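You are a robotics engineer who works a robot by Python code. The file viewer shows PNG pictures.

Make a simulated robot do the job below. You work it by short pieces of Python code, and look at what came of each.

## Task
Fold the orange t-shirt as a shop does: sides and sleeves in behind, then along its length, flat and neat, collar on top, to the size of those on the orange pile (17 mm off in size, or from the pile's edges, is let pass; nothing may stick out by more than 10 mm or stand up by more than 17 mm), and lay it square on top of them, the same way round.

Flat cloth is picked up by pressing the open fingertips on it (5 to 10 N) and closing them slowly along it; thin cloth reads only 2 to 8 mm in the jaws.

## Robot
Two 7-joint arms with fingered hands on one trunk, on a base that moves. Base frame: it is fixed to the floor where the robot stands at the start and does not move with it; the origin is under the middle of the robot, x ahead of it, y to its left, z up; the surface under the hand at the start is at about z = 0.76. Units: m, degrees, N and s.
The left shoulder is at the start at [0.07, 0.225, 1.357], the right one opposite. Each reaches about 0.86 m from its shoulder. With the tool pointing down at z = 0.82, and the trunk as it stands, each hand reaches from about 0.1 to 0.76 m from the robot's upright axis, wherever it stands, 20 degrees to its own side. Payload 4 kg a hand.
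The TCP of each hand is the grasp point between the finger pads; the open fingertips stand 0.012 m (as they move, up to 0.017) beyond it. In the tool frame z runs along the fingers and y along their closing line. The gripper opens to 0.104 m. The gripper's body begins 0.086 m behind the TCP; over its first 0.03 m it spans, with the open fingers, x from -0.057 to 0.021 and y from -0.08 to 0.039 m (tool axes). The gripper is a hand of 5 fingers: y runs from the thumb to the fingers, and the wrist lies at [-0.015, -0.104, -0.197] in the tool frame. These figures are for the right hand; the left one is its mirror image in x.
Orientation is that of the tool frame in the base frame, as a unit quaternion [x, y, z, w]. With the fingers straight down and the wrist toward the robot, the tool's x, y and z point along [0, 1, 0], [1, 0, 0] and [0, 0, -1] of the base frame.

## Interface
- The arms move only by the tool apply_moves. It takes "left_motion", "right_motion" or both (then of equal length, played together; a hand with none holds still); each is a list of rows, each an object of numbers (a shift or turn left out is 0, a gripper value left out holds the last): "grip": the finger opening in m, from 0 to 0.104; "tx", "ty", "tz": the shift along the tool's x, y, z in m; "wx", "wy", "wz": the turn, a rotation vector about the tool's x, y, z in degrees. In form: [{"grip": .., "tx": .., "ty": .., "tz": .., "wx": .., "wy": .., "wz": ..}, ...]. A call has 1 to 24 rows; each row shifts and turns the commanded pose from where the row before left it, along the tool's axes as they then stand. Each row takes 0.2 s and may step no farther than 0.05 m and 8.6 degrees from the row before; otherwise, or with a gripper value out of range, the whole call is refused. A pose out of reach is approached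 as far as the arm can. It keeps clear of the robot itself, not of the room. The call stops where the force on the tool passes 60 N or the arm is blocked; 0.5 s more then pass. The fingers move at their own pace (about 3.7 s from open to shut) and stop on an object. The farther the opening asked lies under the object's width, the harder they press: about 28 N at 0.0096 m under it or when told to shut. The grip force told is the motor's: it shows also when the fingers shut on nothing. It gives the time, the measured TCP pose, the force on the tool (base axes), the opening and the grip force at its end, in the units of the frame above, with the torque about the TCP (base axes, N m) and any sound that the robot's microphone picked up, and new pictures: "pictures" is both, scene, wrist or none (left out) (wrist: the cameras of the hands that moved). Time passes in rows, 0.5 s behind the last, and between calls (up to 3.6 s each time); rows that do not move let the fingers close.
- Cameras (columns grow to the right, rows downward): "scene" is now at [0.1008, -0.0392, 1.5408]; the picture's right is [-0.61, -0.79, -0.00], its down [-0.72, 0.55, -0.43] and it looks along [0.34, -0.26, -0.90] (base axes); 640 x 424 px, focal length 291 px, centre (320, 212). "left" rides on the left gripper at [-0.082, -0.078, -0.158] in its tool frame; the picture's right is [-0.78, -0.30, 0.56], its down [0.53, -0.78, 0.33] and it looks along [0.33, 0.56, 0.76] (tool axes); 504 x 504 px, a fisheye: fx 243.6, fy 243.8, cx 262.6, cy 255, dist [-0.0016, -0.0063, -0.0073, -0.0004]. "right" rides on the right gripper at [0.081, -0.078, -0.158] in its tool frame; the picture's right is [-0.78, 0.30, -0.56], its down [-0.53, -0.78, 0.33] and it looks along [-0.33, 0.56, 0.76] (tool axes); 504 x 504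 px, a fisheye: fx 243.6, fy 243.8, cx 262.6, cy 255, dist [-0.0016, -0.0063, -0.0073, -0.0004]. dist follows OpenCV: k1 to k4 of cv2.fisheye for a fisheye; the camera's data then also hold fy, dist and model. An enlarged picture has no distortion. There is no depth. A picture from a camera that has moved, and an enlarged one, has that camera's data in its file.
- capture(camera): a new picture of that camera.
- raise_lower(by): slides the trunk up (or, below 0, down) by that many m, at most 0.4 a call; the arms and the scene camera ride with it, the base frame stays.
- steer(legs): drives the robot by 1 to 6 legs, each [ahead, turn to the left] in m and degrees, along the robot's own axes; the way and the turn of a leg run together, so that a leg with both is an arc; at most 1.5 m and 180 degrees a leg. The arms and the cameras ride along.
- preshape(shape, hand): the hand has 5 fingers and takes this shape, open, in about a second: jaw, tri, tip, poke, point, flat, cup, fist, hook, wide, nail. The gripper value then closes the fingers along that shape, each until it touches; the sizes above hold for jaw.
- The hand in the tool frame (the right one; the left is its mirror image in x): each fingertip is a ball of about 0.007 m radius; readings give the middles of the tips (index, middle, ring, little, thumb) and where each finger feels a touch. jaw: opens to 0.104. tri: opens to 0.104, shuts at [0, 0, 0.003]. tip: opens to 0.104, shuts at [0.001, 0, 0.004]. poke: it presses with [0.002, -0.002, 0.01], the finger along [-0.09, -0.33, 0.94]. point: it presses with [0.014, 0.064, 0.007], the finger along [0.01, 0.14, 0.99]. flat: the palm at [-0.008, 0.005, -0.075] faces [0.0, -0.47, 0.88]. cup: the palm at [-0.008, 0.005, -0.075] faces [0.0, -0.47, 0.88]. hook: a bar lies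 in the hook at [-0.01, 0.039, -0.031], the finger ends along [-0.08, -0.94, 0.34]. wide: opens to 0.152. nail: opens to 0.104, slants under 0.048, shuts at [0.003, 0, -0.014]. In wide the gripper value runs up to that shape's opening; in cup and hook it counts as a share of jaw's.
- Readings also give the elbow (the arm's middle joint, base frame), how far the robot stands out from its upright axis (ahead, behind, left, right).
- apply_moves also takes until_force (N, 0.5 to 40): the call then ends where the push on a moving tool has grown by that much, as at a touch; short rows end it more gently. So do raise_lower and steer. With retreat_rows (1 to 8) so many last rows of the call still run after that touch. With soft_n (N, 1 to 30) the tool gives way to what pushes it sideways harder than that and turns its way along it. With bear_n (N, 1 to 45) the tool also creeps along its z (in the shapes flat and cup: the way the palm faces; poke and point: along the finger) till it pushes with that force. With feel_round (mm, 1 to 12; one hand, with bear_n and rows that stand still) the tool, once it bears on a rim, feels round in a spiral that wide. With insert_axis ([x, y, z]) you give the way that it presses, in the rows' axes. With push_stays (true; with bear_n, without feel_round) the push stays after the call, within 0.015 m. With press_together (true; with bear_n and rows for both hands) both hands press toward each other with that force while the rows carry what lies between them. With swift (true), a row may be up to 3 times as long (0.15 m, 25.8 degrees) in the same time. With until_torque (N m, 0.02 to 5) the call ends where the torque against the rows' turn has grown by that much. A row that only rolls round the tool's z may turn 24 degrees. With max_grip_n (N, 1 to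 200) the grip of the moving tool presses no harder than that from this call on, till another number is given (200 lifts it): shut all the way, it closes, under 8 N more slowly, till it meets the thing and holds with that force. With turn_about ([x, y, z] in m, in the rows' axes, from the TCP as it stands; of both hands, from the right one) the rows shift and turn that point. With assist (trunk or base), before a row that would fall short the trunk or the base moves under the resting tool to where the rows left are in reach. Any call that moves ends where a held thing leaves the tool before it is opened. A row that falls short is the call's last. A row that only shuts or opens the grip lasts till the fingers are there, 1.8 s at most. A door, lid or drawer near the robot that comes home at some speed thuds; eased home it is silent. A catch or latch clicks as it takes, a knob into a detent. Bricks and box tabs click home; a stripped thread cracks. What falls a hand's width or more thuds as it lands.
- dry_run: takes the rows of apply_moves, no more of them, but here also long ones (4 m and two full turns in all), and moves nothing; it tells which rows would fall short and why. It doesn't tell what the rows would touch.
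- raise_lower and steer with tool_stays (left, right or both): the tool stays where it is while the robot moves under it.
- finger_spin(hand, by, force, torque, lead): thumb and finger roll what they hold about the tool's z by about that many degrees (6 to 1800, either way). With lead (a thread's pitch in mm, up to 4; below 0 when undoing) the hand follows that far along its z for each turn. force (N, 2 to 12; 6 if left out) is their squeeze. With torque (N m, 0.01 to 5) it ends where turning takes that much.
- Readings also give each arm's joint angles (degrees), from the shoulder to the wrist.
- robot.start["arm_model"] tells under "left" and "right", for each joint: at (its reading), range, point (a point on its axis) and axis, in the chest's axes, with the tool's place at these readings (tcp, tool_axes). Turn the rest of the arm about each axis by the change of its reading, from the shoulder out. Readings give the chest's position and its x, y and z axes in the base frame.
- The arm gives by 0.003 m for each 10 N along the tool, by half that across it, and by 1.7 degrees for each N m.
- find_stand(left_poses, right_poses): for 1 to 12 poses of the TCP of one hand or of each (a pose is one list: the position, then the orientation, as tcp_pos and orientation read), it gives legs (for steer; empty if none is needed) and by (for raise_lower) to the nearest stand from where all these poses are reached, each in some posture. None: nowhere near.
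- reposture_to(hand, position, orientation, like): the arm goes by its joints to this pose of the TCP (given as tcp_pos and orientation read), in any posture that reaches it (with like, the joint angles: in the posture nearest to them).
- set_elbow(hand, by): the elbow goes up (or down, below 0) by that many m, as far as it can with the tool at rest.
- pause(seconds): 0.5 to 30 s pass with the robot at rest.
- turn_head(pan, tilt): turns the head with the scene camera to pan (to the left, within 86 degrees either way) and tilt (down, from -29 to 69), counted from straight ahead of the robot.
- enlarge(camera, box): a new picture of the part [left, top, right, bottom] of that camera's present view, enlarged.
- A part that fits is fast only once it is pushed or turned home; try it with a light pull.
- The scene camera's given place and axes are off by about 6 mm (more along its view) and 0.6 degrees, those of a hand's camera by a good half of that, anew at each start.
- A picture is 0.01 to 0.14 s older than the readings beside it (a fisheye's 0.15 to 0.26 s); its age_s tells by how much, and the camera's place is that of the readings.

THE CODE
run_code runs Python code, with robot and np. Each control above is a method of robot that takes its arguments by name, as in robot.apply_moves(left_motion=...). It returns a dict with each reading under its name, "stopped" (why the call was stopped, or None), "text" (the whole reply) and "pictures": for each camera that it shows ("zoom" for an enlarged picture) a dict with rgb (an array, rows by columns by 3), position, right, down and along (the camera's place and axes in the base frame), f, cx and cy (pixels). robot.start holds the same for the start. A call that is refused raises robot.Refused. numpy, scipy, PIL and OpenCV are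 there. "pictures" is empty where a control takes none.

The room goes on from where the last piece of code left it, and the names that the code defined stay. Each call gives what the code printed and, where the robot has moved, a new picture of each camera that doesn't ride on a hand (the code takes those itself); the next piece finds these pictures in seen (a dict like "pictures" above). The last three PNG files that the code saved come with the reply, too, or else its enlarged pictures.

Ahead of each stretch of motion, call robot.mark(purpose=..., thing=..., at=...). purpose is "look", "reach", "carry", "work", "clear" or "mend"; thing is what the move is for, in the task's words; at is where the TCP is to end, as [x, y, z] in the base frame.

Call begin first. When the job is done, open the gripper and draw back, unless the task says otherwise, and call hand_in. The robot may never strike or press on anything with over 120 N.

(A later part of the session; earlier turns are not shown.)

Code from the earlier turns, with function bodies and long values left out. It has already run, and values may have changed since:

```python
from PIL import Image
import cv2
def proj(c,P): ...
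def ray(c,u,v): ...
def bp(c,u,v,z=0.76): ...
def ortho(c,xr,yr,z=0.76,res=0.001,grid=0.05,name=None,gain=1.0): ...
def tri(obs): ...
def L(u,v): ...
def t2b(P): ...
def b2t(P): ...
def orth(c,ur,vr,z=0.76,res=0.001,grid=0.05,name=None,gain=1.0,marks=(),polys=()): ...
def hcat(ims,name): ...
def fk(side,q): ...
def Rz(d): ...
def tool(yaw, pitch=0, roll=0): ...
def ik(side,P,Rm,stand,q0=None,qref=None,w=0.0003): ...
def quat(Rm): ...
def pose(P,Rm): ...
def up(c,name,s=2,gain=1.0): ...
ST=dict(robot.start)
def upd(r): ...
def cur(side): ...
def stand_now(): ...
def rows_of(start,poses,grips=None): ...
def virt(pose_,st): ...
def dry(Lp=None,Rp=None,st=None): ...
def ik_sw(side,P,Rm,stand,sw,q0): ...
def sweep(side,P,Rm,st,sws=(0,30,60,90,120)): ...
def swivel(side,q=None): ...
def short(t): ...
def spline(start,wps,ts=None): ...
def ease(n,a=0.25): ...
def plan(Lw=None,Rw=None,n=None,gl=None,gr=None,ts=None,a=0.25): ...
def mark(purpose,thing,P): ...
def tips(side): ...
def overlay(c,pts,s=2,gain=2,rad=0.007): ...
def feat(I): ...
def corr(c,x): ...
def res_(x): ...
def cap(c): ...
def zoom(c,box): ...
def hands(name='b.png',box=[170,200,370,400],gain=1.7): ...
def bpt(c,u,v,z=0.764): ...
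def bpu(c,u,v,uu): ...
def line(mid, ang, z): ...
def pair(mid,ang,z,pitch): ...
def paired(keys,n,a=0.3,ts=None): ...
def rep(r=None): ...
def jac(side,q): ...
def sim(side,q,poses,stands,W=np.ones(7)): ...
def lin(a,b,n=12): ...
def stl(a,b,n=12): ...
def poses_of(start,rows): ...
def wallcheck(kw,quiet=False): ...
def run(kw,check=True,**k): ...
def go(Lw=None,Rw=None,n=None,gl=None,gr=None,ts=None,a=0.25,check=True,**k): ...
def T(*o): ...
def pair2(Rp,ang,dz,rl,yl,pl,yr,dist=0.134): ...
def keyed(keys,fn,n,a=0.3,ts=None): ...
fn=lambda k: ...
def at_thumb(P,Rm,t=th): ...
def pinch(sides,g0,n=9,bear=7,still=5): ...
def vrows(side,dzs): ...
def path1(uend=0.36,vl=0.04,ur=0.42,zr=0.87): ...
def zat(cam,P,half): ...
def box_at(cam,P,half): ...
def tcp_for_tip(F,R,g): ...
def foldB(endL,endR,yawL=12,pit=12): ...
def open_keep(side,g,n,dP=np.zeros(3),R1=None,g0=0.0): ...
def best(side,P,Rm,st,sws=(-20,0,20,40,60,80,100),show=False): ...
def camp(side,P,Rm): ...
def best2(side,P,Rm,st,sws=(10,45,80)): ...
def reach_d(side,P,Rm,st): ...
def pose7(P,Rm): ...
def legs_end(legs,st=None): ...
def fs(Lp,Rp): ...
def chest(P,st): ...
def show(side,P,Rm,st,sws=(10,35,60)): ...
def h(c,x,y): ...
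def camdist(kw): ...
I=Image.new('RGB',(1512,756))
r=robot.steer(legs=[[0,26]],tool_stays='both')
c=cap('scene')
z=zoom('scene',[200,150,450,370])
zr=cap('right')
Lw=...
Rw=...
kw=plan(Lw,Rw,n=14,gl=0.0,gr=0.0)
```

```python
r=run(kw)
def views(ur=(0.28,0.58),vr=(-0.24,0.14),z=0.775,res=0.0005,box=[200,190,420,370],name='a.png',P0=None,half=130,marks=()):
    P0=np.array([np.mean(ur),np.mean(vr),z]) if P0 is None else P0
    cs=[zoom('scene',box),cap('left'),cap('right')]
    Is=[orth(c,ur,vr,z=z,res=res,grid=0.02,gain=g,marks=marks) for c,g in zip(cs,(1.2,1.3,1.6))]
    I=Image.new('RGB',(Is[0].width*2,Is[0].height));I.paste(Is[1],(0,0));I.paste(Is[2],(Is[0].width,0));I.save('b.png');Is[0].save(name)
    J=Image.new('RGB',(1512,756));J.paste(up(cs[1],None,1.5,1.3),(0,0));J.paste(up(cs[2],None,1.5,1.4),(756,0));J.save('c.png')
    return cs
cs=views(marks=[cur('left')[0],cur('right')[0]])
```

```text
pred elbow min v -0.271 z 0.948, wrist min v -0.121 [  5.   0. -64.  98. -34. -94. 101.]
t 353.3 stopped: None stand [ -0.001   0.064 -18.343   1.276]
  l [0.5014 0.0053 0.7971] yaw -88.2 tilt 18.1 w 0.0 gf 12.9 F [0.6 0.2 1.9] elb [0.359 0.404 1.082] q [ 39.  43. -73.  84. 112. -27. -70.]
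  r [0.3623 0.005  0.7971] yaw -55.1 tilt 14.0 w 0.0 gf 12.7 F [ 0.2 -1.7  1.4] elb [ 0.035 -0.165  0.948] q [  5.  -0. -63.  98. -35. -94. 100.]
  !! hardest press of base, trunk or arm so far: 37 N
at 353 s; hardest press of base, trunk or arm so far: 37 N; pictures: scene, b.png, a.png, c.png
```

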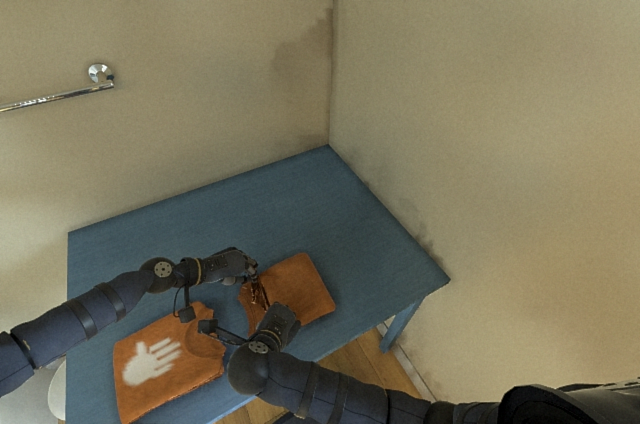

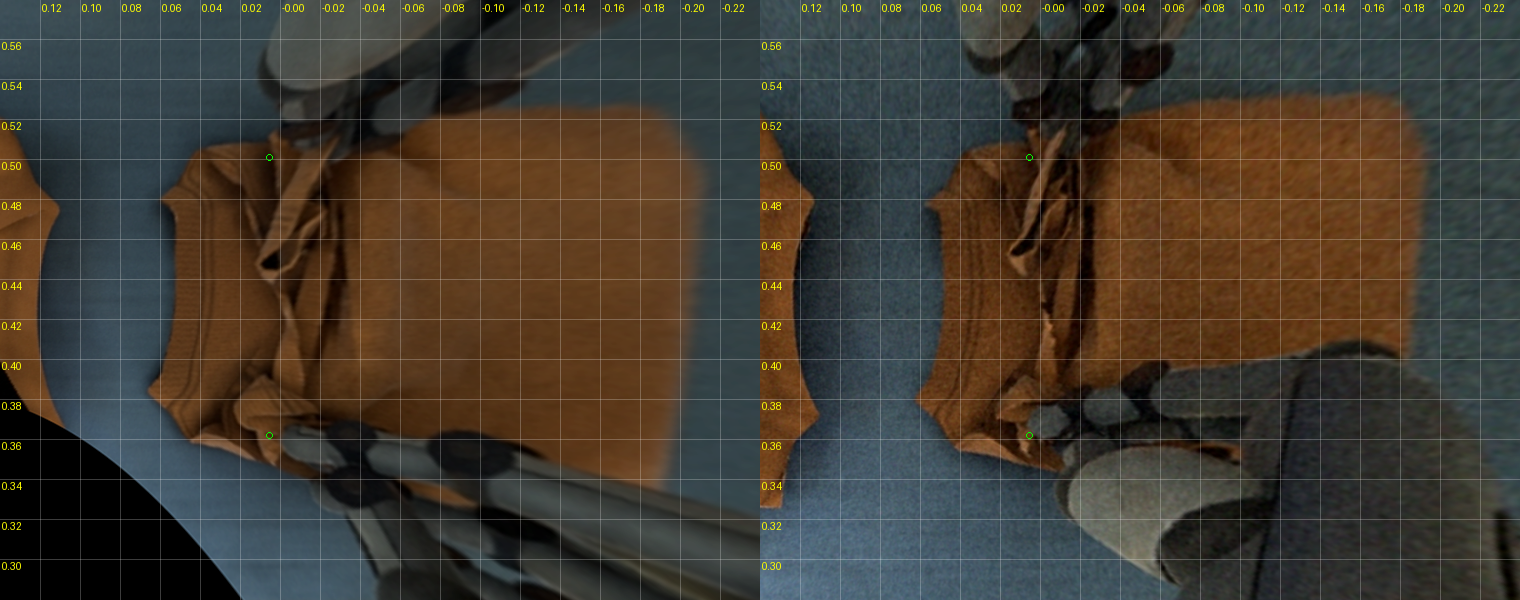

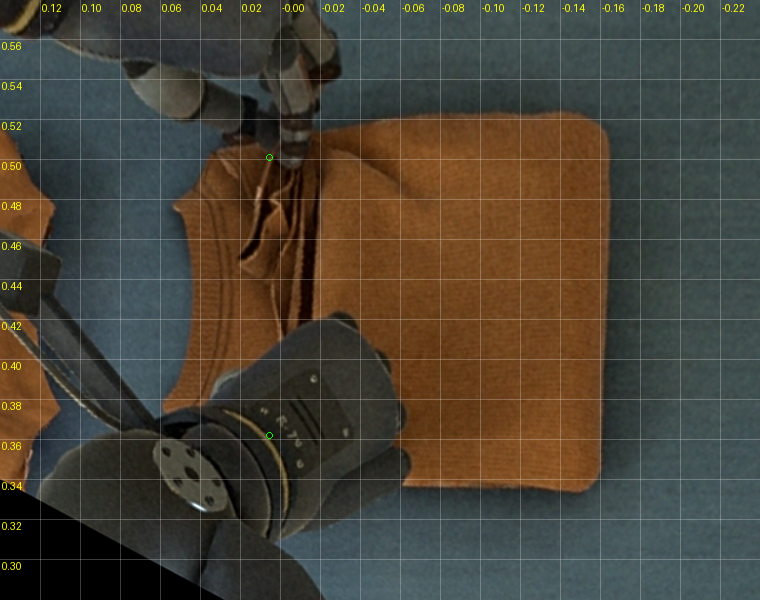

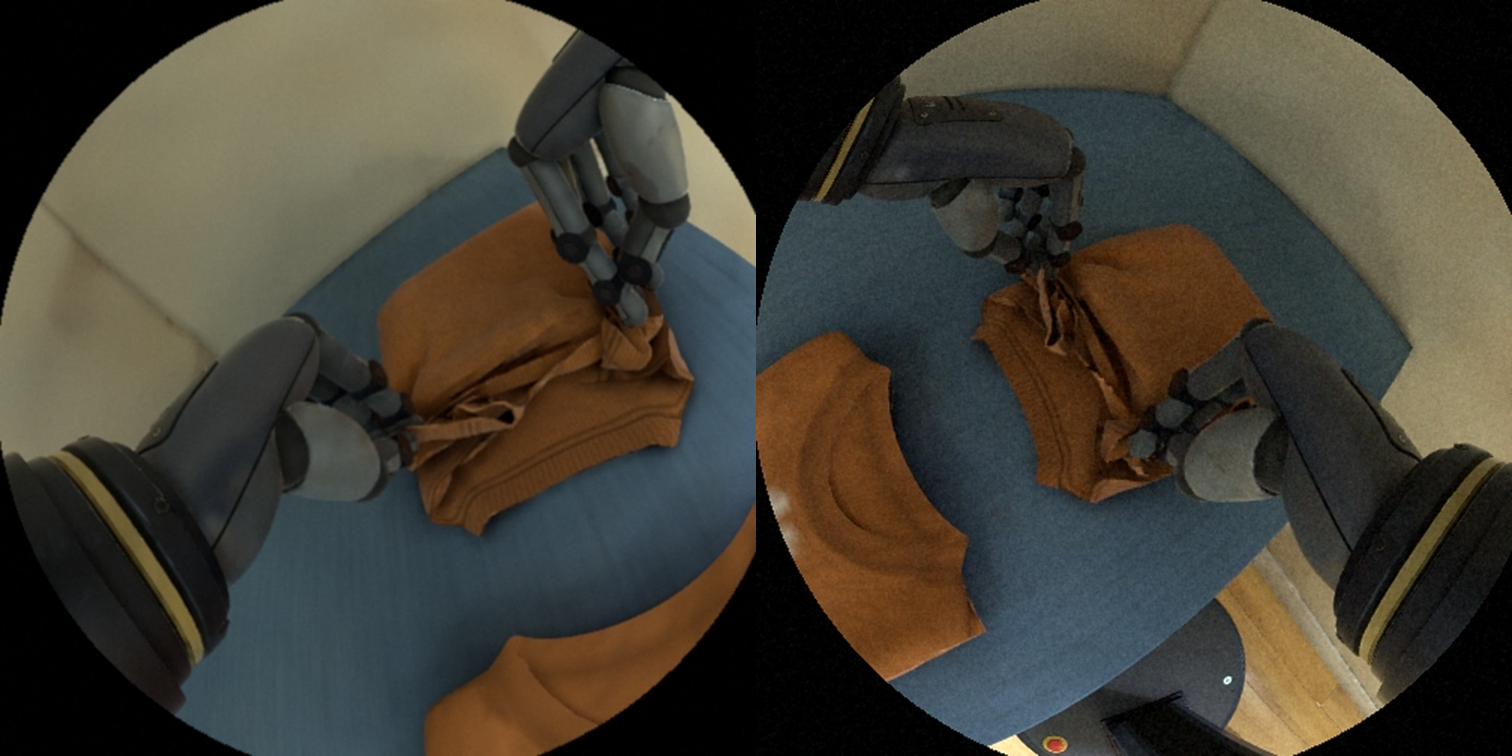

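```python
Lw=[(np.array([0.499,0.026,0.788]),tool(-88,24,0))]
Rw=[(np.array([0.365,0.029,0.790]),tool(-55,4,14))]
kw=plan(Lw,Rw,n=5,gl=0.0,gr=0.0);print(camdist(kw))
r=run(kw)
cs=views(marks=[cur('left')[0],cur('right')[0]])
J=Image.new('RGB',(1512,756));J.paste(up(zat('left',np.array([0.42,0.02,0.78]),110),None,1.5,1.4),(0,0));J.paste(up(zat('right',np.array([0.44,0.02,0.78]),110),None,1.5,1.6),(756,0));J.save('c.png')
```

```text
[0.087 0.089 0.09  0.092 0.093]
  pred elbow min v -0.162 z 0.948, wrist min v 0.058 [  5.  -4. -67.  92. -40. -94. 104.]
t 354.7 stopped: None stand [ -0.001   0.063 -18.343   1.276]
  l [0.4985 0.0257 0.7879] yaw -87.7 tilt 23.9 w 0.0 gf 12.8 F [1.3 1.4 1.7] elb [0.328 0.416 1.06 ] q [ 29.  43. -62.  81. 123. -31. -87.]
  r [0.3644 0.029  0.7896] yaw -54.7 tilt 14.5 w 0.0 gf 12.5 F [-0.7 -0.8  1.1] elb [ 0.061 -0.16   0.952] q [  9.  -2. -72.  92. -35. -97. 108.]
  !! hardest press of base, trunk or arm so far: 37 N
at 355 s; hardest press of base, trunk or arm so far: 37 N; pictures: scene, b.png, a.png, c.png
```

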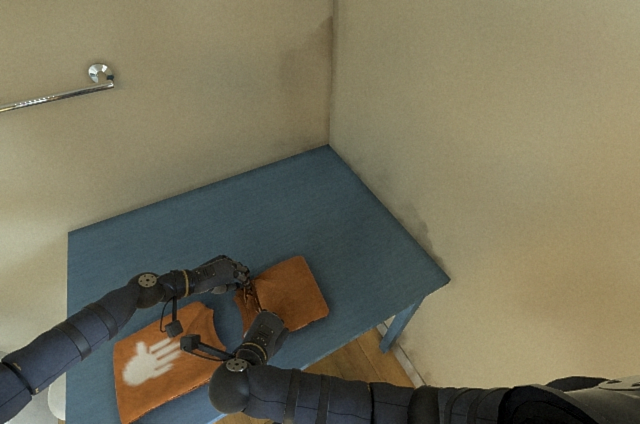

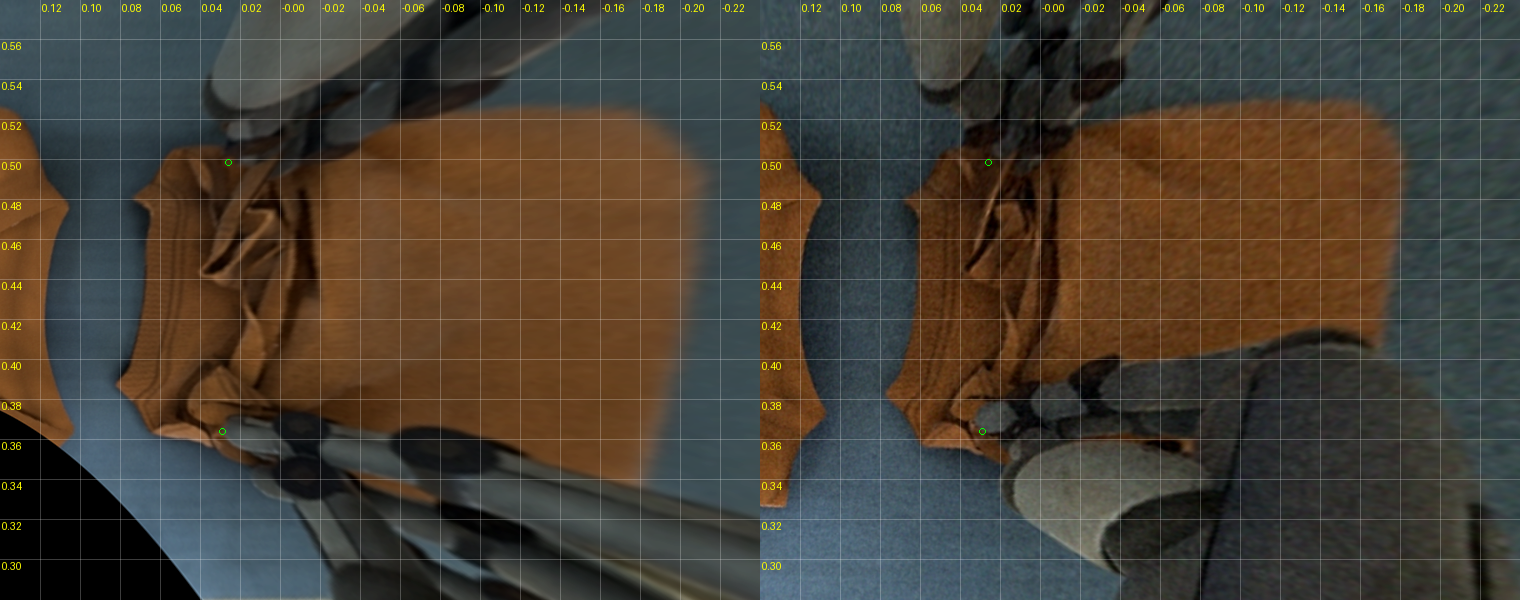

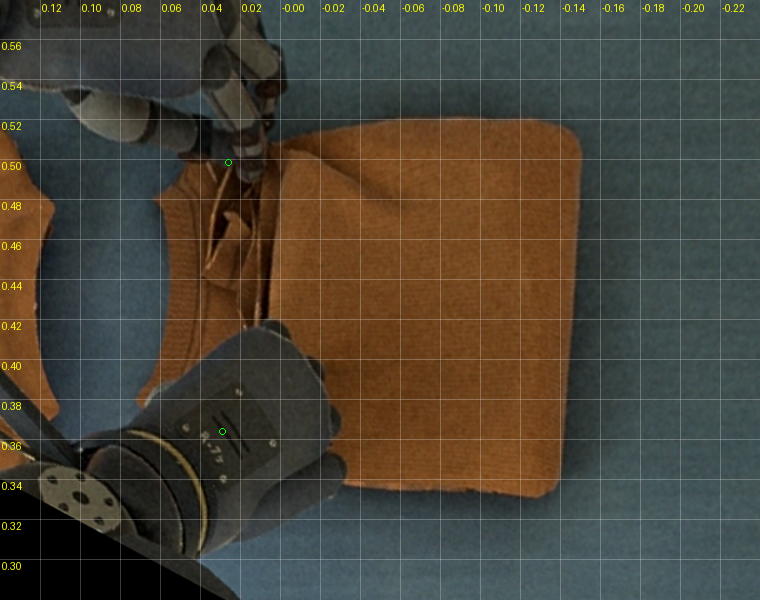

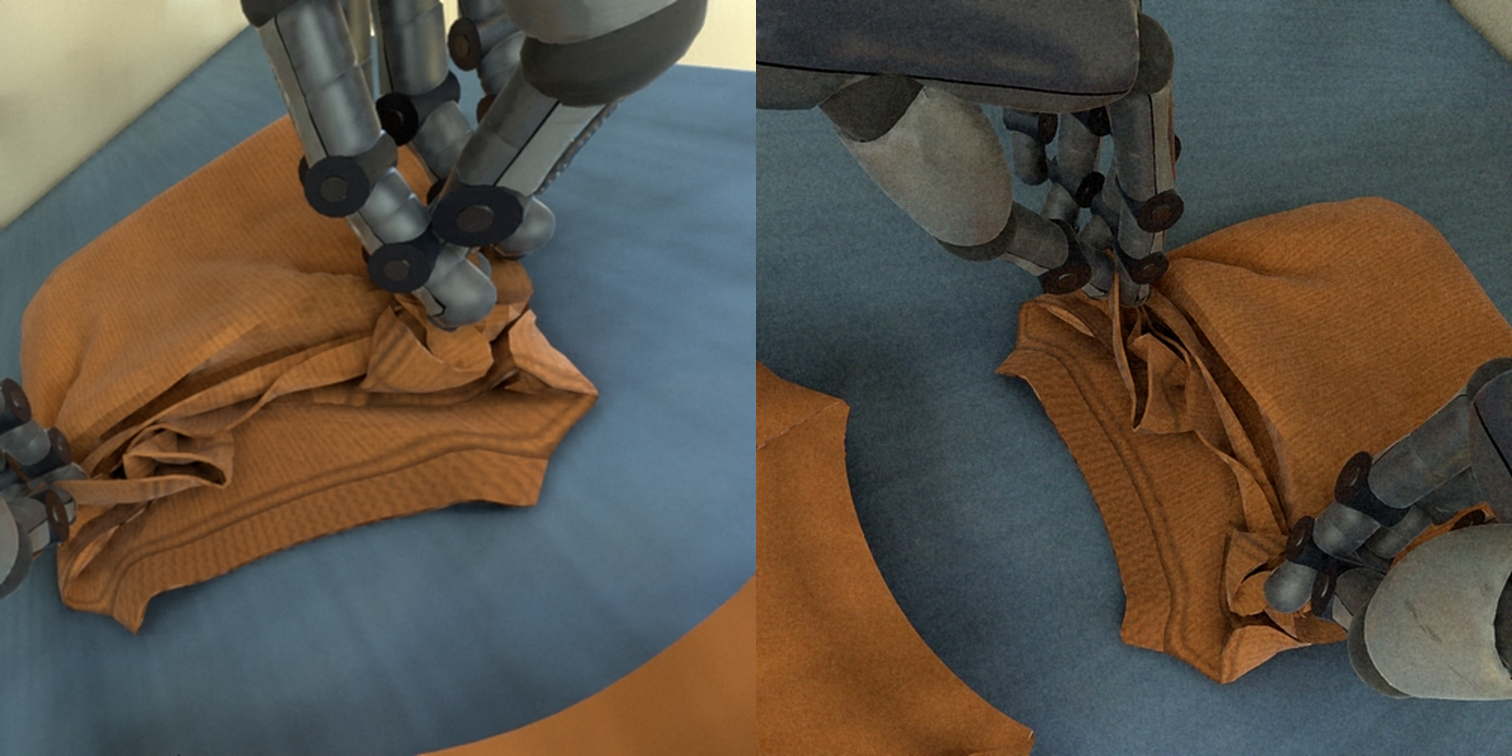

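```python
def stereo(cA,cB,ur,vr,zs=np.arange(0.758,0.83,0.001),res=0.001,win=15):
    us=np.arange(ur[1],ur[0],-res);vs=np.arange(vr[1],vr[0],-res);Y,X=np.meshgrid(vs,us)
    def hp(c):
        g=cv2.cvtColor(np.ascontiguousarray(c['rgb']),cv2.COLOR_RGB2GRAY).astype(np.float32);return np.log(g+5)
    a,b=hp(cA),hp(cB);S=[]
    for z in zs:
        P=t2b(np.stack([X,Y,np.full_like(X,z)],-1));w=[]
        for c,g in((cA,a),(cB,b)):
            uv=proj(c,P).astype(np.float32);im=cv2.remap(g,uv[...,0],uv[...,1],cv2.INTER_LINEAR,borderValue=0)
            im=cv2.GaussianBlur(im,(0,0),0.8);w.append(im-cv2.GaussianBlur(im,(0,0),4))
        bx=lambda x:cv2.GaussianBlur(x,(0,0),win/3)
        S.append(bx(w[0]*w[1])/np.sqrt(bx(w[0]**2)*bx(w[1]**2)+1e-12))
    S=np.array(S);return zs[S.argmax(0)],S.max(0),us,vs
def pr_grid(Z,Q,us,vs,step=20,thr=0.5):
    print('   u\\v '+' '.join('%5.2f'%v for v in vs[step//2::step]))
    for i in range(step//2,len(us),step):
        print('%6.3f '%us[i]+' '.join(('%5.0f'%((Z[i,j]-0.76)*1000) if Q[i,j]>thr else '    .') for j in range(step//2,len(vs),step)))
zs_=zoom('scene',[225,240,345,345]);zl=zat('left',np.array([0.42,0.0,0.78]),130);zr=zat('right',np.array([0.44,0.0,0.78]),130)
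for A_,B_ in((zs_,zr),(zl,zr)):
    Z,Q,us,vs=stereo(A_,B_,(0.33,0.53),(-0.16,0.09));pr_grid(Z,Q,us,vs,step=14)
up(zs_,'a.png',2,1.3)
```

```text
u\v  0.08  0.07  0.05  0.04  0.03  0.01 -0.00 -0.02 -0.03 -0.04 -0.06 -0.07 -0.09 -0.10 -0.11 -0.13 -0.14 -0.16
 0.523     .     .     .    57     .     .     .    11     .     .    33    32     3     .     .     .     .    49
 0.509     .     .    -2     .     .     .     .     .    34    35    35    35    39    39    41    39    35     .
 0.495     5     .     .     .     .     .     8    34    36    37     .    39    41    41    41     .    35    67
 0.481     8     8     8     .     .     3    27    35    36    37     .     .     .     .     .     .    38     .
 0.467     9     6     6    26    26    28    29    29     .    40    41     .     .     .     .     .    38     .
 0.453     .     3     3    24    26    29    31     .     .     .     .     .     .     .     .     .    38     .
 0.439     .     2     2     2    64     .    34     .     .     .     .     .     .     .     .     .    37     .
 0.425     .     2     2     1    21     9    35     .     .     .     .     .     .     .     .     .    36     .
 0.411     .     2     1     .     .     .     .     .     .     .     .     .     .     .     .     .    35     .
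 0.397     .     2     .     .     .     .     .     .     .     .     .     .     .     .     .     .     .     .
 0.383     .     .    31     .     .     .     .     .     .     .     .     .     .     .     .     .     .     .
 0.369     .     .     .     .     .     .     .     .    38     .     .     .     .     .     .     .     .     .
 0.355     .     .     .     .     .     .     .     .     .     .     .     .     .     .     .     .     .     .
 0.341     .     .     .     .     .     .     .     .     .     .    21    18    12     .     .     .     .     .
   u\v  0.08  0.07  0.05  0.04  0.03  0.01 -0.00 -0.02 -0.03 -0.04 -0.06 -0.07 -0.09 -0.10 -0.11 -0.13 -0.14 -0.16
 0.523     3    11    -1     .     .     .     .     .    21     .     .    25     3    16    30     .    56    25
 0.509    -2     .    -1    -1     1     .     .     .     .    36    32    44    43    39    34     .     .    29
 0.495     4     2     1     1    -2    43     .     .    39    18    54    49    47    42     .     .    33    32
 0.481     1    -2     3     3    32    62    20    26    27    43    59    19     .     .     .     .     .     .
 0.467     1    -1    -1    -1     .    24    23    24    53    46    41     .     .     .     .     .     .     .
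 0.453     .    -2    -2    -2    23    25    26    26     .    43     .     .     .     .     .     .    38     .
 0.439     .    -2    -2    -2    20    16    27    27     .     .     .     .     .     .     .     .    39     .
 0.425     0    -2    -2    -2    14    14    23     .     .     .     .     .     .     .     .     .    38     .
 0.411    -2    -2    -2    -2    10    11    20     .     .     .     .     .     .     .     .     .    38     .
 0.397     2     1     0     6    10    19    36    36     .     .    40    14     .     .     .     .    37     .
 0.383     2     2     4     8    24     .     .     5     .     .     .     .     .     .     .     .     .     .
 0.369    17     0     5    19    48    56     .     .    32    31     .     .     .     .     .     .     .     .
 0.355     .    -2     5     7     .     .     .     .    17    31    27     .     .     .     .     .     .     .
 0.341    46    46     0     6     .     .     .     .     .     .    23    26     .     .     .     .     .     .
at 355 s; hardest press of base, trunk or arm so far: 37 N; pictures: a.png
```

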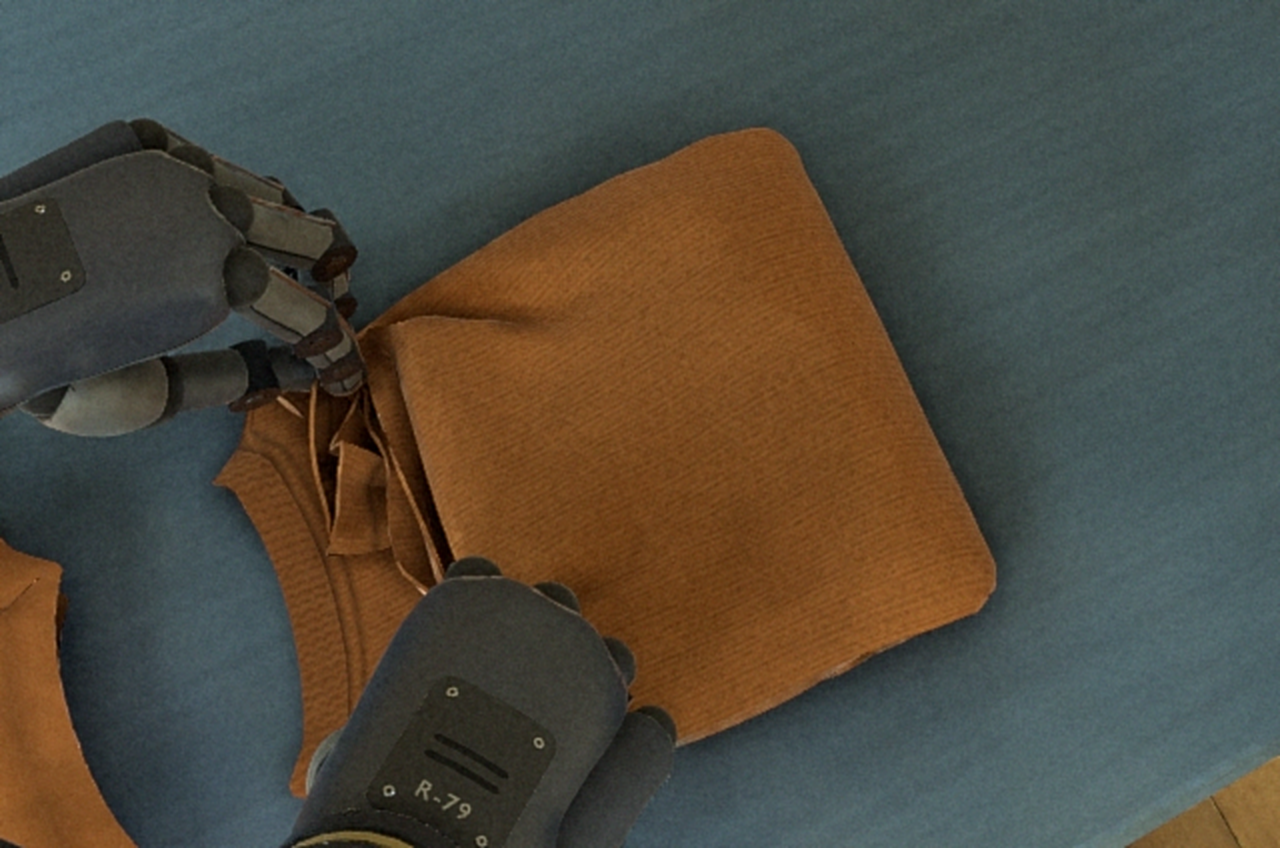

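```python
rl,pl=open_keep('left',0.03,6,np.array([0.002,0.002,-0.002]),tool(-88,10))
rr,pr=open_keep('right',0.03,6,np.array([-0.002,0.002,-0.002]),tool(-55,0,10))
kw=dict(left_motion=rl+[dict(grip=0.03)],right_motion=rr+[dict(grip=0.03)])
print(camdist(kw),pl[0],pr[0])
mark('clear','hem of the orange t-shirt',pl[0])
r=run(kw)
z=zoom('scene',[225,240,345,345]);up(z,'a.png',2,1.3)
J=Image.new('RGB',(1512,756));J.paste(up(zat('left',np.array([0.42,0.02,0.78]),110),None,1.5,1.4),(0,0));J.paste(up(zat('right',np.array([0.44,0.02,0.78]),110),None,1.5,1.6),(756,0));J.save('c.png')
print(np.round(tips('left'),3));print(np.round(tips('right'),3))
```

```text
[0.088 0.084 0.08  0.076 0.073 0.07  0.07 ] [0.5    0.0421 0.7852] [0.3542 0.0432 0.7882]
  pred elbow min v -0.158 z 0.953, wrist min v 0.091 [  9.  -5. -70.  91. -32. -99. 105.]
t 356.8 stopped: None stand [ -0.001   0.064 -18.335   1.276]
  l [0.5    0.0422 0.7853] yaw -88.4 tilt 10.0 w 0.0266 gf 0.0 F [-0.4  0.2  0.7] elb [0.373 0.416 1.11 ] q [ 46.  47. -83.  86. 104. -26. -59.]
  r [0.3547 0.0434 0.7888] yaw -55.3 tilt 10.1 w 0.0316 gf 0.1 F [-0.2 -1.5  0.7] elb [ 0.099 -0.168  0.962] q [  17.   -3.  -78.   91.  -22. -104.  113.]
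  !! hardest press of base, trunk or arm so far: 37 N
[[0.494 0.02  0.785]
 [0.512 0.02  0.785]
 [0.529 0.021 0.79 ]
 [0.543 0.022 0.801]
 [0.499 0.064 0.777]]
[[ 0.373  0.028  0.786]
 [ 0.359  0.019  0.783]
 [ 0.345  0.009  0.784]
 [ 0.331 -0.001  0.793]
 [ 0.342  0.064  0.785]]
at 357 s; hardest press of base, trunk or arm so far: 37 N; pictures: scene, a.png, c.png
```

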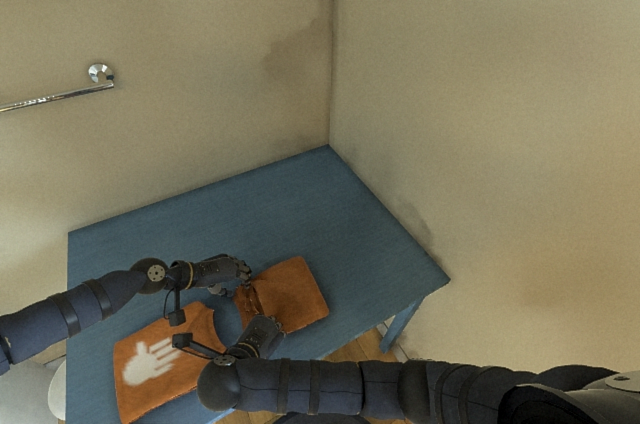

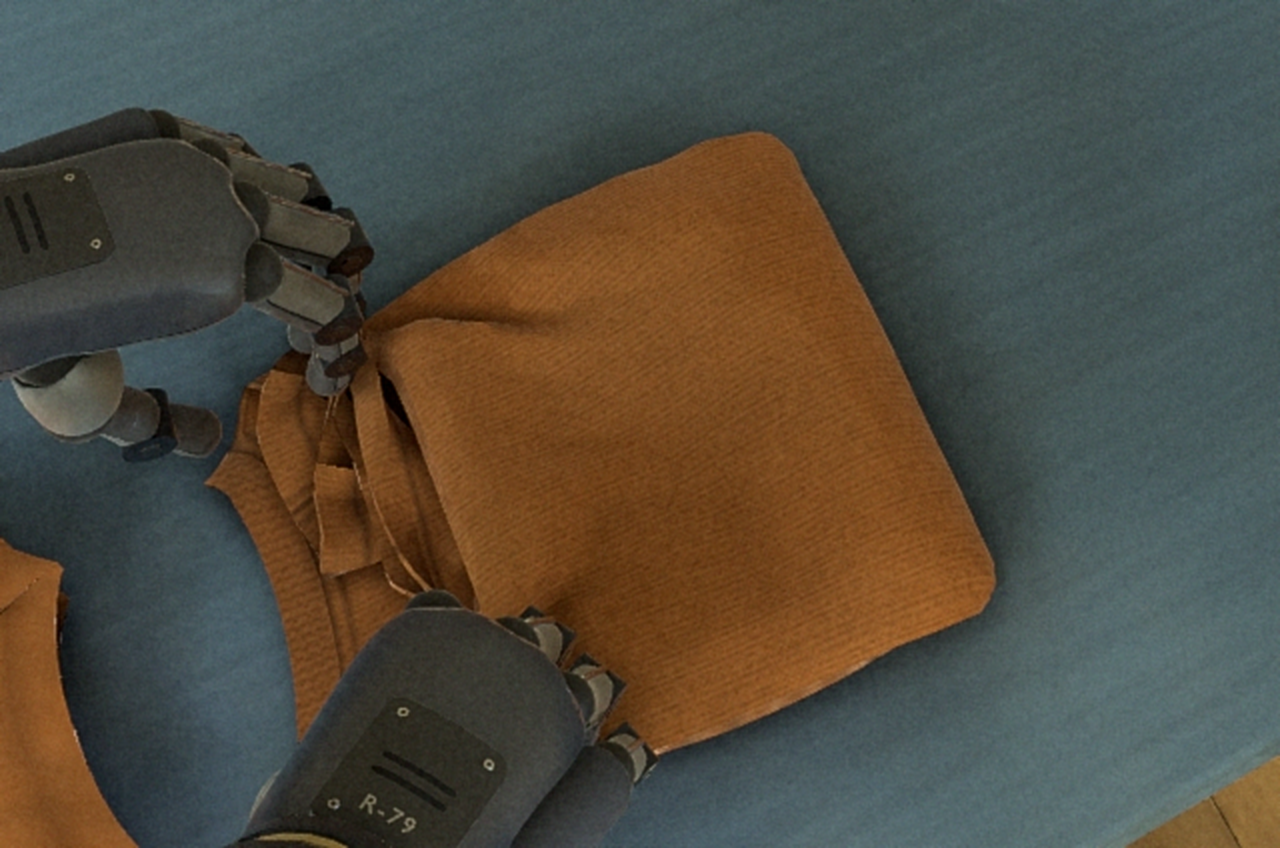

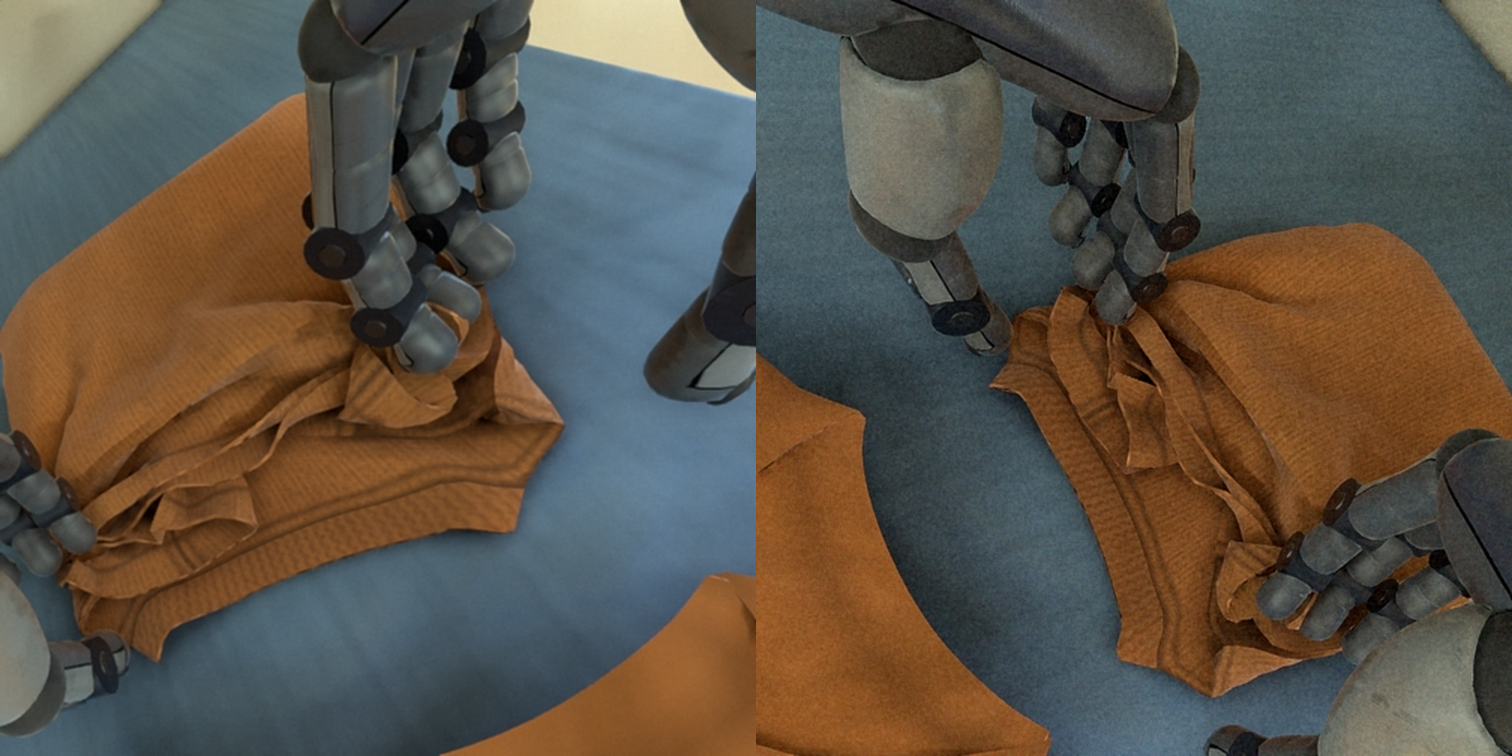

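```python
PL,RL=cur('left');PR,RR=cur('right')
Lw=[(PL+np.array([0.002,0.018,0.002]),tool(-88,6)),(PL+np.array([0.004,0.034,0.016]),tool(-88,6)),(PL+np.array([0.012,0.04,0.075]),tool(-90,10,-4))]
Rw=[(PR+np.array([-0.001,0.014,0.001]),tool(-53,0,10)),(PR+np.array([-0.003,0.025,0.014]),tool(-50,0,10)),(PR+np.array([-0.02,0.0,0.075]),tool(-35,2,8))]
kw=plan(Lw,Rw,n=9,gl=0.03,gr=0.03,ts=[0,0.3,0.6,1]);print(camdist(kw))
r=run(kw)
z=zoom('scene',[225,240,345,345]);up(z,'a.png',2,1.3)
J=Image.new('RGB',(1512,756));J.paste(up(zat('left',np.array([0.42,0.0,0.78]),100),None,1.5,1.4),(0,0));J.paste(up(zat('right',np.array([0.43,0.0,0.78]),100),None,1.5,1.6),(756,0));J.save('c.png')
```

```text
[0.069 0.07  0.072 0.075 0.079 0.091 0.118 0.142 0.151]
  pred elbow min v -0.209 z 0.963, wrist min v 0.072 [  22.    3.  -83.  110.  -18. -108.   95.]
t 359.1 stopped: None stand [ -0.      0.064 -18.338   1.276]
  l [0.5125 0.0827 0.8605] yaw -89.8 tilt 10.8 w 0.0266 gf 0.0 F [ 1.4 -0.3  1.2] elb [0.37  0.452 1.15 ] q [ 51.  55. -79.  92. 112. -38. -60.]
  r [0.3345 0.0426 0.8637] yaw -34.6 tilt 7.9 w 0.0297 gf 0.1 F [-0.5  0.7 -0.2] elb [ 0.125 -0.214  0.975] q [  24.    3.  -84.  110.  -16. -109.   97.]
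  !! hardest press of base, trunk or arm so far: 37 N
at 359 s; hardest press of base, trunk or arm so far: 37 N; pictures: scene, a.png, c.png
```

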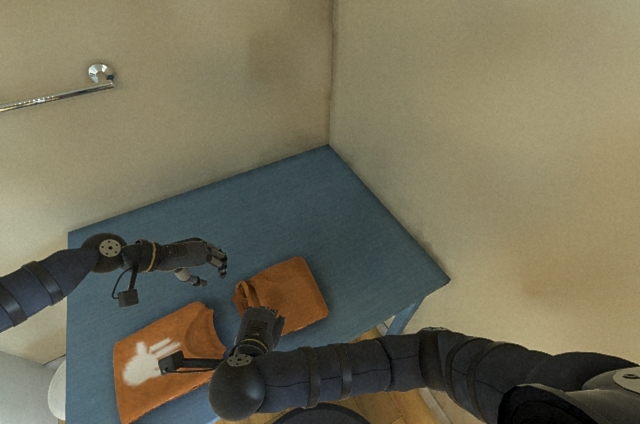

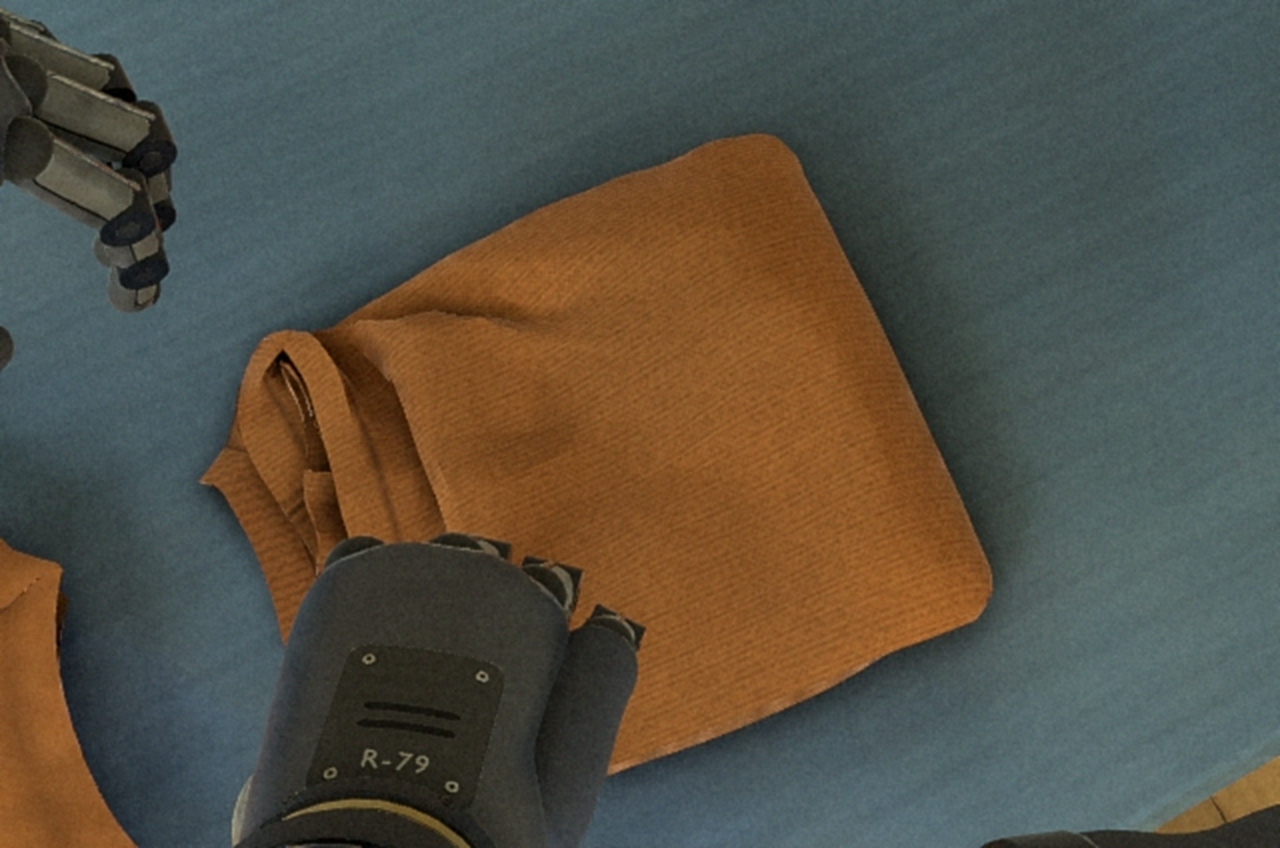

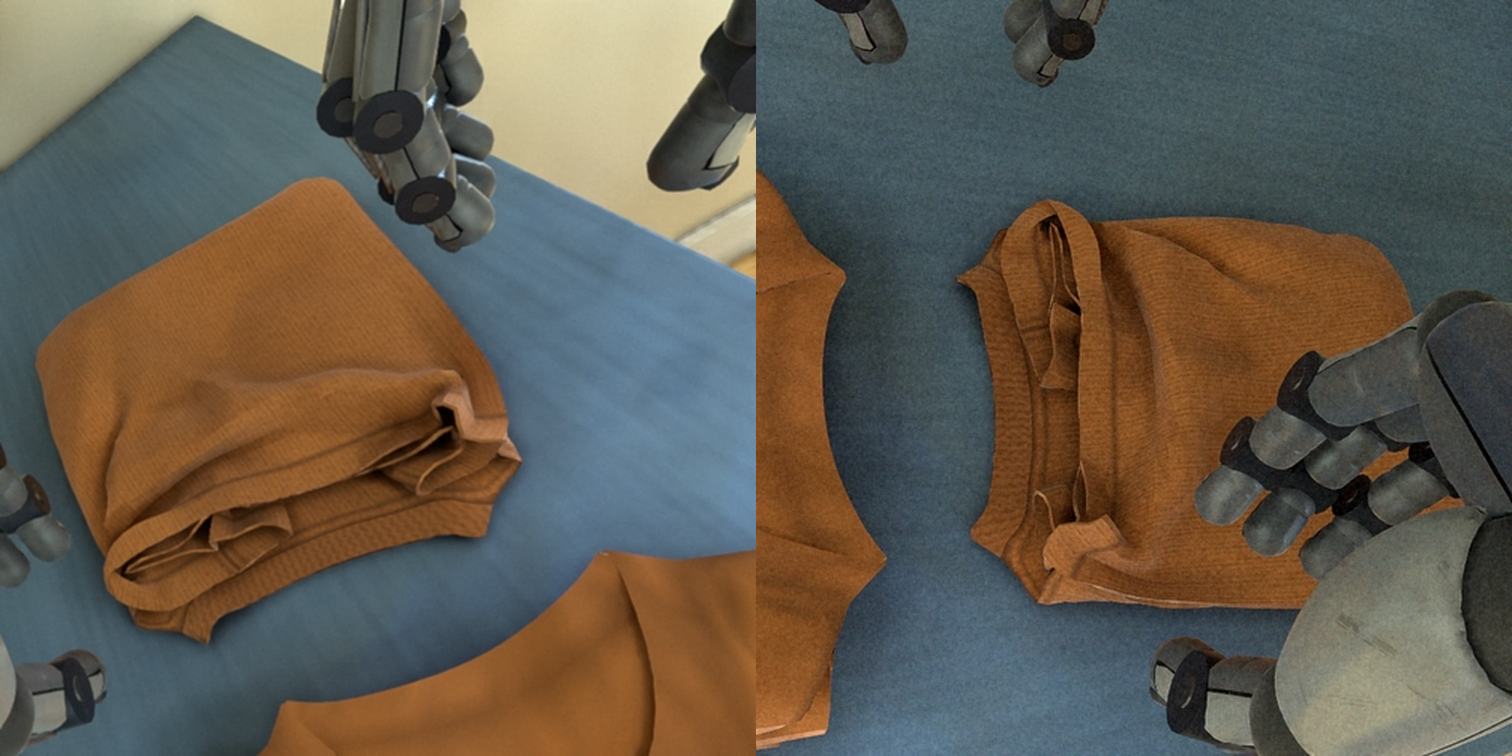

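```python
zs_=zoom('scene',[225,240,345,345]);zl=zat('left',np.array([0.42,-0.03,0.78]),100);zr=zat('right',np.array([0.43,-0.02,0.78]),110)
for A_,B_ in((zs_,zr),(zl,zr)):
    Z,Q,us,vs=stereo(A_,B_,(0.33,0.53),(-0.16,0.09));pr_grid(Z,Q,us,vs,step=14)
Is=[orth(c,(0.30,0.56),(-0.2,0.12),z=0.78,res=0.0005,grid=0.02,gain=g) for c,g in((zs_,1.3),(zr,1.6))]
I=Image.new('RGB',(Is[0].width*2,Is[0].height));I.paste(Is[0],(0,0));I.paste(Is[1],(Is[0].width,0));I.save('a.png')
```

```text
u\v  0.08  0.07  0.05  0.04  0.03  0.01 -0.00 -0.02 -0.03 -0.04 -0.06 -0.07 -0.09 -0.10 -0.11 -0.13 -0.14 -0.16
 0.523     .     .     8    14     .     .     .     .    -1     .     .     .     .     .     .     .     .     .
 0.509     5    -1    13    18    28    32    34    37    37    42    41    42    43    41    44    41     .     .
 0.495    13     9     .    21    28    32    37    39    40    44    43    44    43    47    45     .    34     .
 0.481     8    10    12    15    29    30    28    40    40    39     .     .     .     .     .     .    36     .
 0.467    12     8     9     .    28    28    29     .    40    41    48     .     .     .     .     .     .     .
 0.453    -1     5     6    67    27    29    32     .     .     .     .     .     .     .     .     .     .     .
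 0.439     .     6     7    23     .    29    31     .     .     .     .     .     .     .     .     .    36    36
 0.425    13     .     .     .     .     .     .     .     .     .     .     .     .     .     .     .    38     .
 0.411    36     .     .     .     .     .     .     .     .     .     .     .     .     .     .    41    42     .
 0.397     .     9     .     .     .     .     .     .     .     .     .     .     .     .     .    45    45     .
 0.383     .     .     .     .     .     .     .     .     .     .     .     .     .     .     .    49    49     .
 0.369     .     .     .     .     .     .     .    45     .     .     .     .     .     .     .    53    53     .
 0.355     .     .     .     .     .     .     .     .    34    -2     .     .     .     .     .     .    56     .
 0.341     .    39     .     .     .     .     .    -2    -2    -2     .     .     .     .     .    15     .     .
   u\v  0.08  0.07  0.05  0.04  0.03  0.01 -0.00 -0.02 -0.03 -0.04 -0.06 -0.07 -0.09 -0.10 -0.11 -0.13 -0.14 -0.16
 0.523     .     .     .    18    31     .    18    23    26    32    32    34    37     .     2     .     .    30
 0.509    12     .    -2    11     .     7     7     .    28    31    33    34    38    37    38     .     .    35
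 0.495     .     .     .    -2    11    18    16    40     .     .     .     .    39     .     .    55     .    69
 0.481     .     .     .    -2     .    19    11    44    -2    46    39     .     .     .     .     .     .     .
 0.467     .     .     .     .     .    15     9     3    48    43     .     .     .     .     .     .     .     .
 0.453    -2     .     .     .    17    15    11    10     .     .     .     .     .     .     .     .     .     .
 0.439     .     .     .    13     8    11    13    10    31     .     .     .     .     .     .     .     .     .
 0.425    -1    52     .    48     4     7    13     .     .     .     .     .     .     .     .     .     .    51
 0.411    -2     .     .    47     2     5     .     .    10     .     .     .     .     .     .     .     .     .
 0.397    -2    -2     .    48    69     5     .     .     .     .     .     .     .     .     .     .     .     .
 0.383     .     .     .     .     .    24    22    23     .     .     .     .     .     .     .     .     .     5
 0.369    11     .    38     .     .    23    21     .     .     .     .     .     .     .     .     .     .     .
 0.355     0     .    69     .    -1     .     .     .     .     .     .     .     .     .     .     .     .     .
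 0.341    -1    -1     5    19    20     3    21    23    24     .     .     .     .     .    35     .     .     .
at 359 s; hardest press of base, trunk or arm so far: 37 N; pictures: a.png
```

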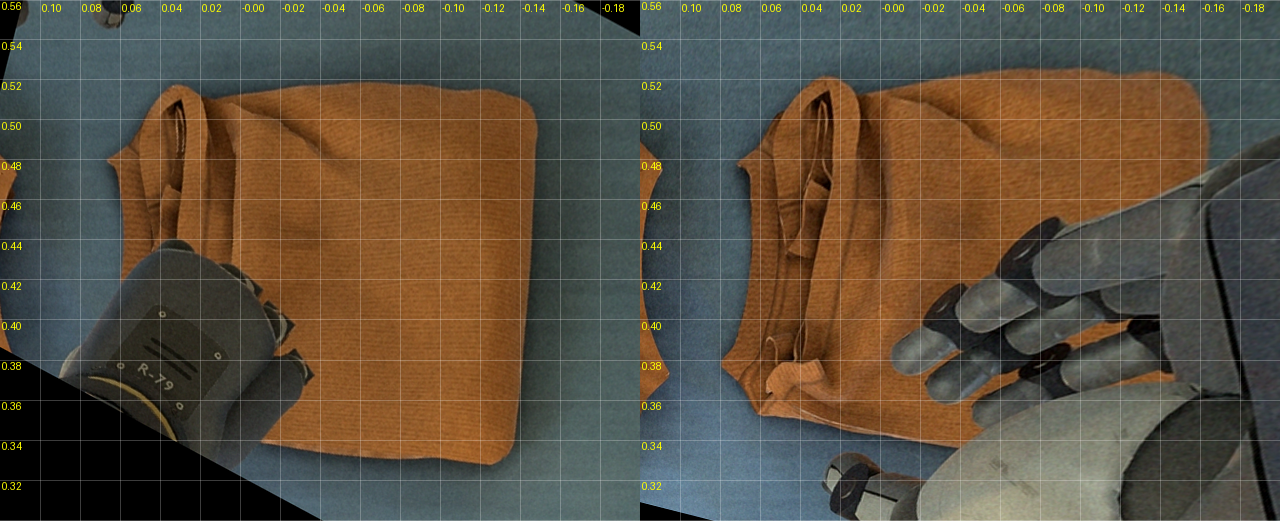

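```python
mark('work','folds of the orange t-shirt, pressed flat',np.array([0.416,-0.10,0.71]))
r=robot.preshape(shape='flat',hand='right');rep(r)
F=np.array(ST['right_fingertips']);print(F)
n=np.array([0,-0.47,0.88]);n/=np.linalg.norm(n);PALM=np.array([-0.008,0.005,-0.075])
print('depth below palm plane',np.round((F-PALM)@n,4),'along',np.round((F-PALM)@np.array([0,0.882,0.471]),3))
up(cap('left'),'a.png',2,1.3)
```

```text
t 360.0 stopped: None stand [ -0.001   0.064 -18.338   1.276]
  l [0.5121 0.0823 0.8602] yaw -89.8 tilt 10.9 w 0.0266 gf 0.1 F [ 1.4 -0.2  1. ] elb [0.37  0.452 1.15 ] q [ 51.  55. -79.  92. 112. -38. -60.]
  r [0.3344 0.0431 0.8636] yaw -34.7 tilt 8.1 w 0.096 gf 0.1 F [-0.7  0.7  0.6] elb [ 0.125 -0.213  0.975] q [  24.    3.  -84.  110.  -16. -109.   97.]
  !! hardest press of base, trunk or arm so far: 37 N
[[ 0.0114  0.0944 -0.0218]
 [-0.0113  0.0997 -0.0132]
 [-0.0333  0.096  -0.0222]
 [-0.0528  0.069  -0.0306]
 [ 0.0472  0.0537 -0.0458]]
depth below palm plane [0.0048 0.0099 0.0037 0.009  0.0028] along [0.104 0.113 0.105 0.077 0.057]
at 360 s; hardest press of base, trunk or arm so far: 37 N; pictures: scene, a.png
```

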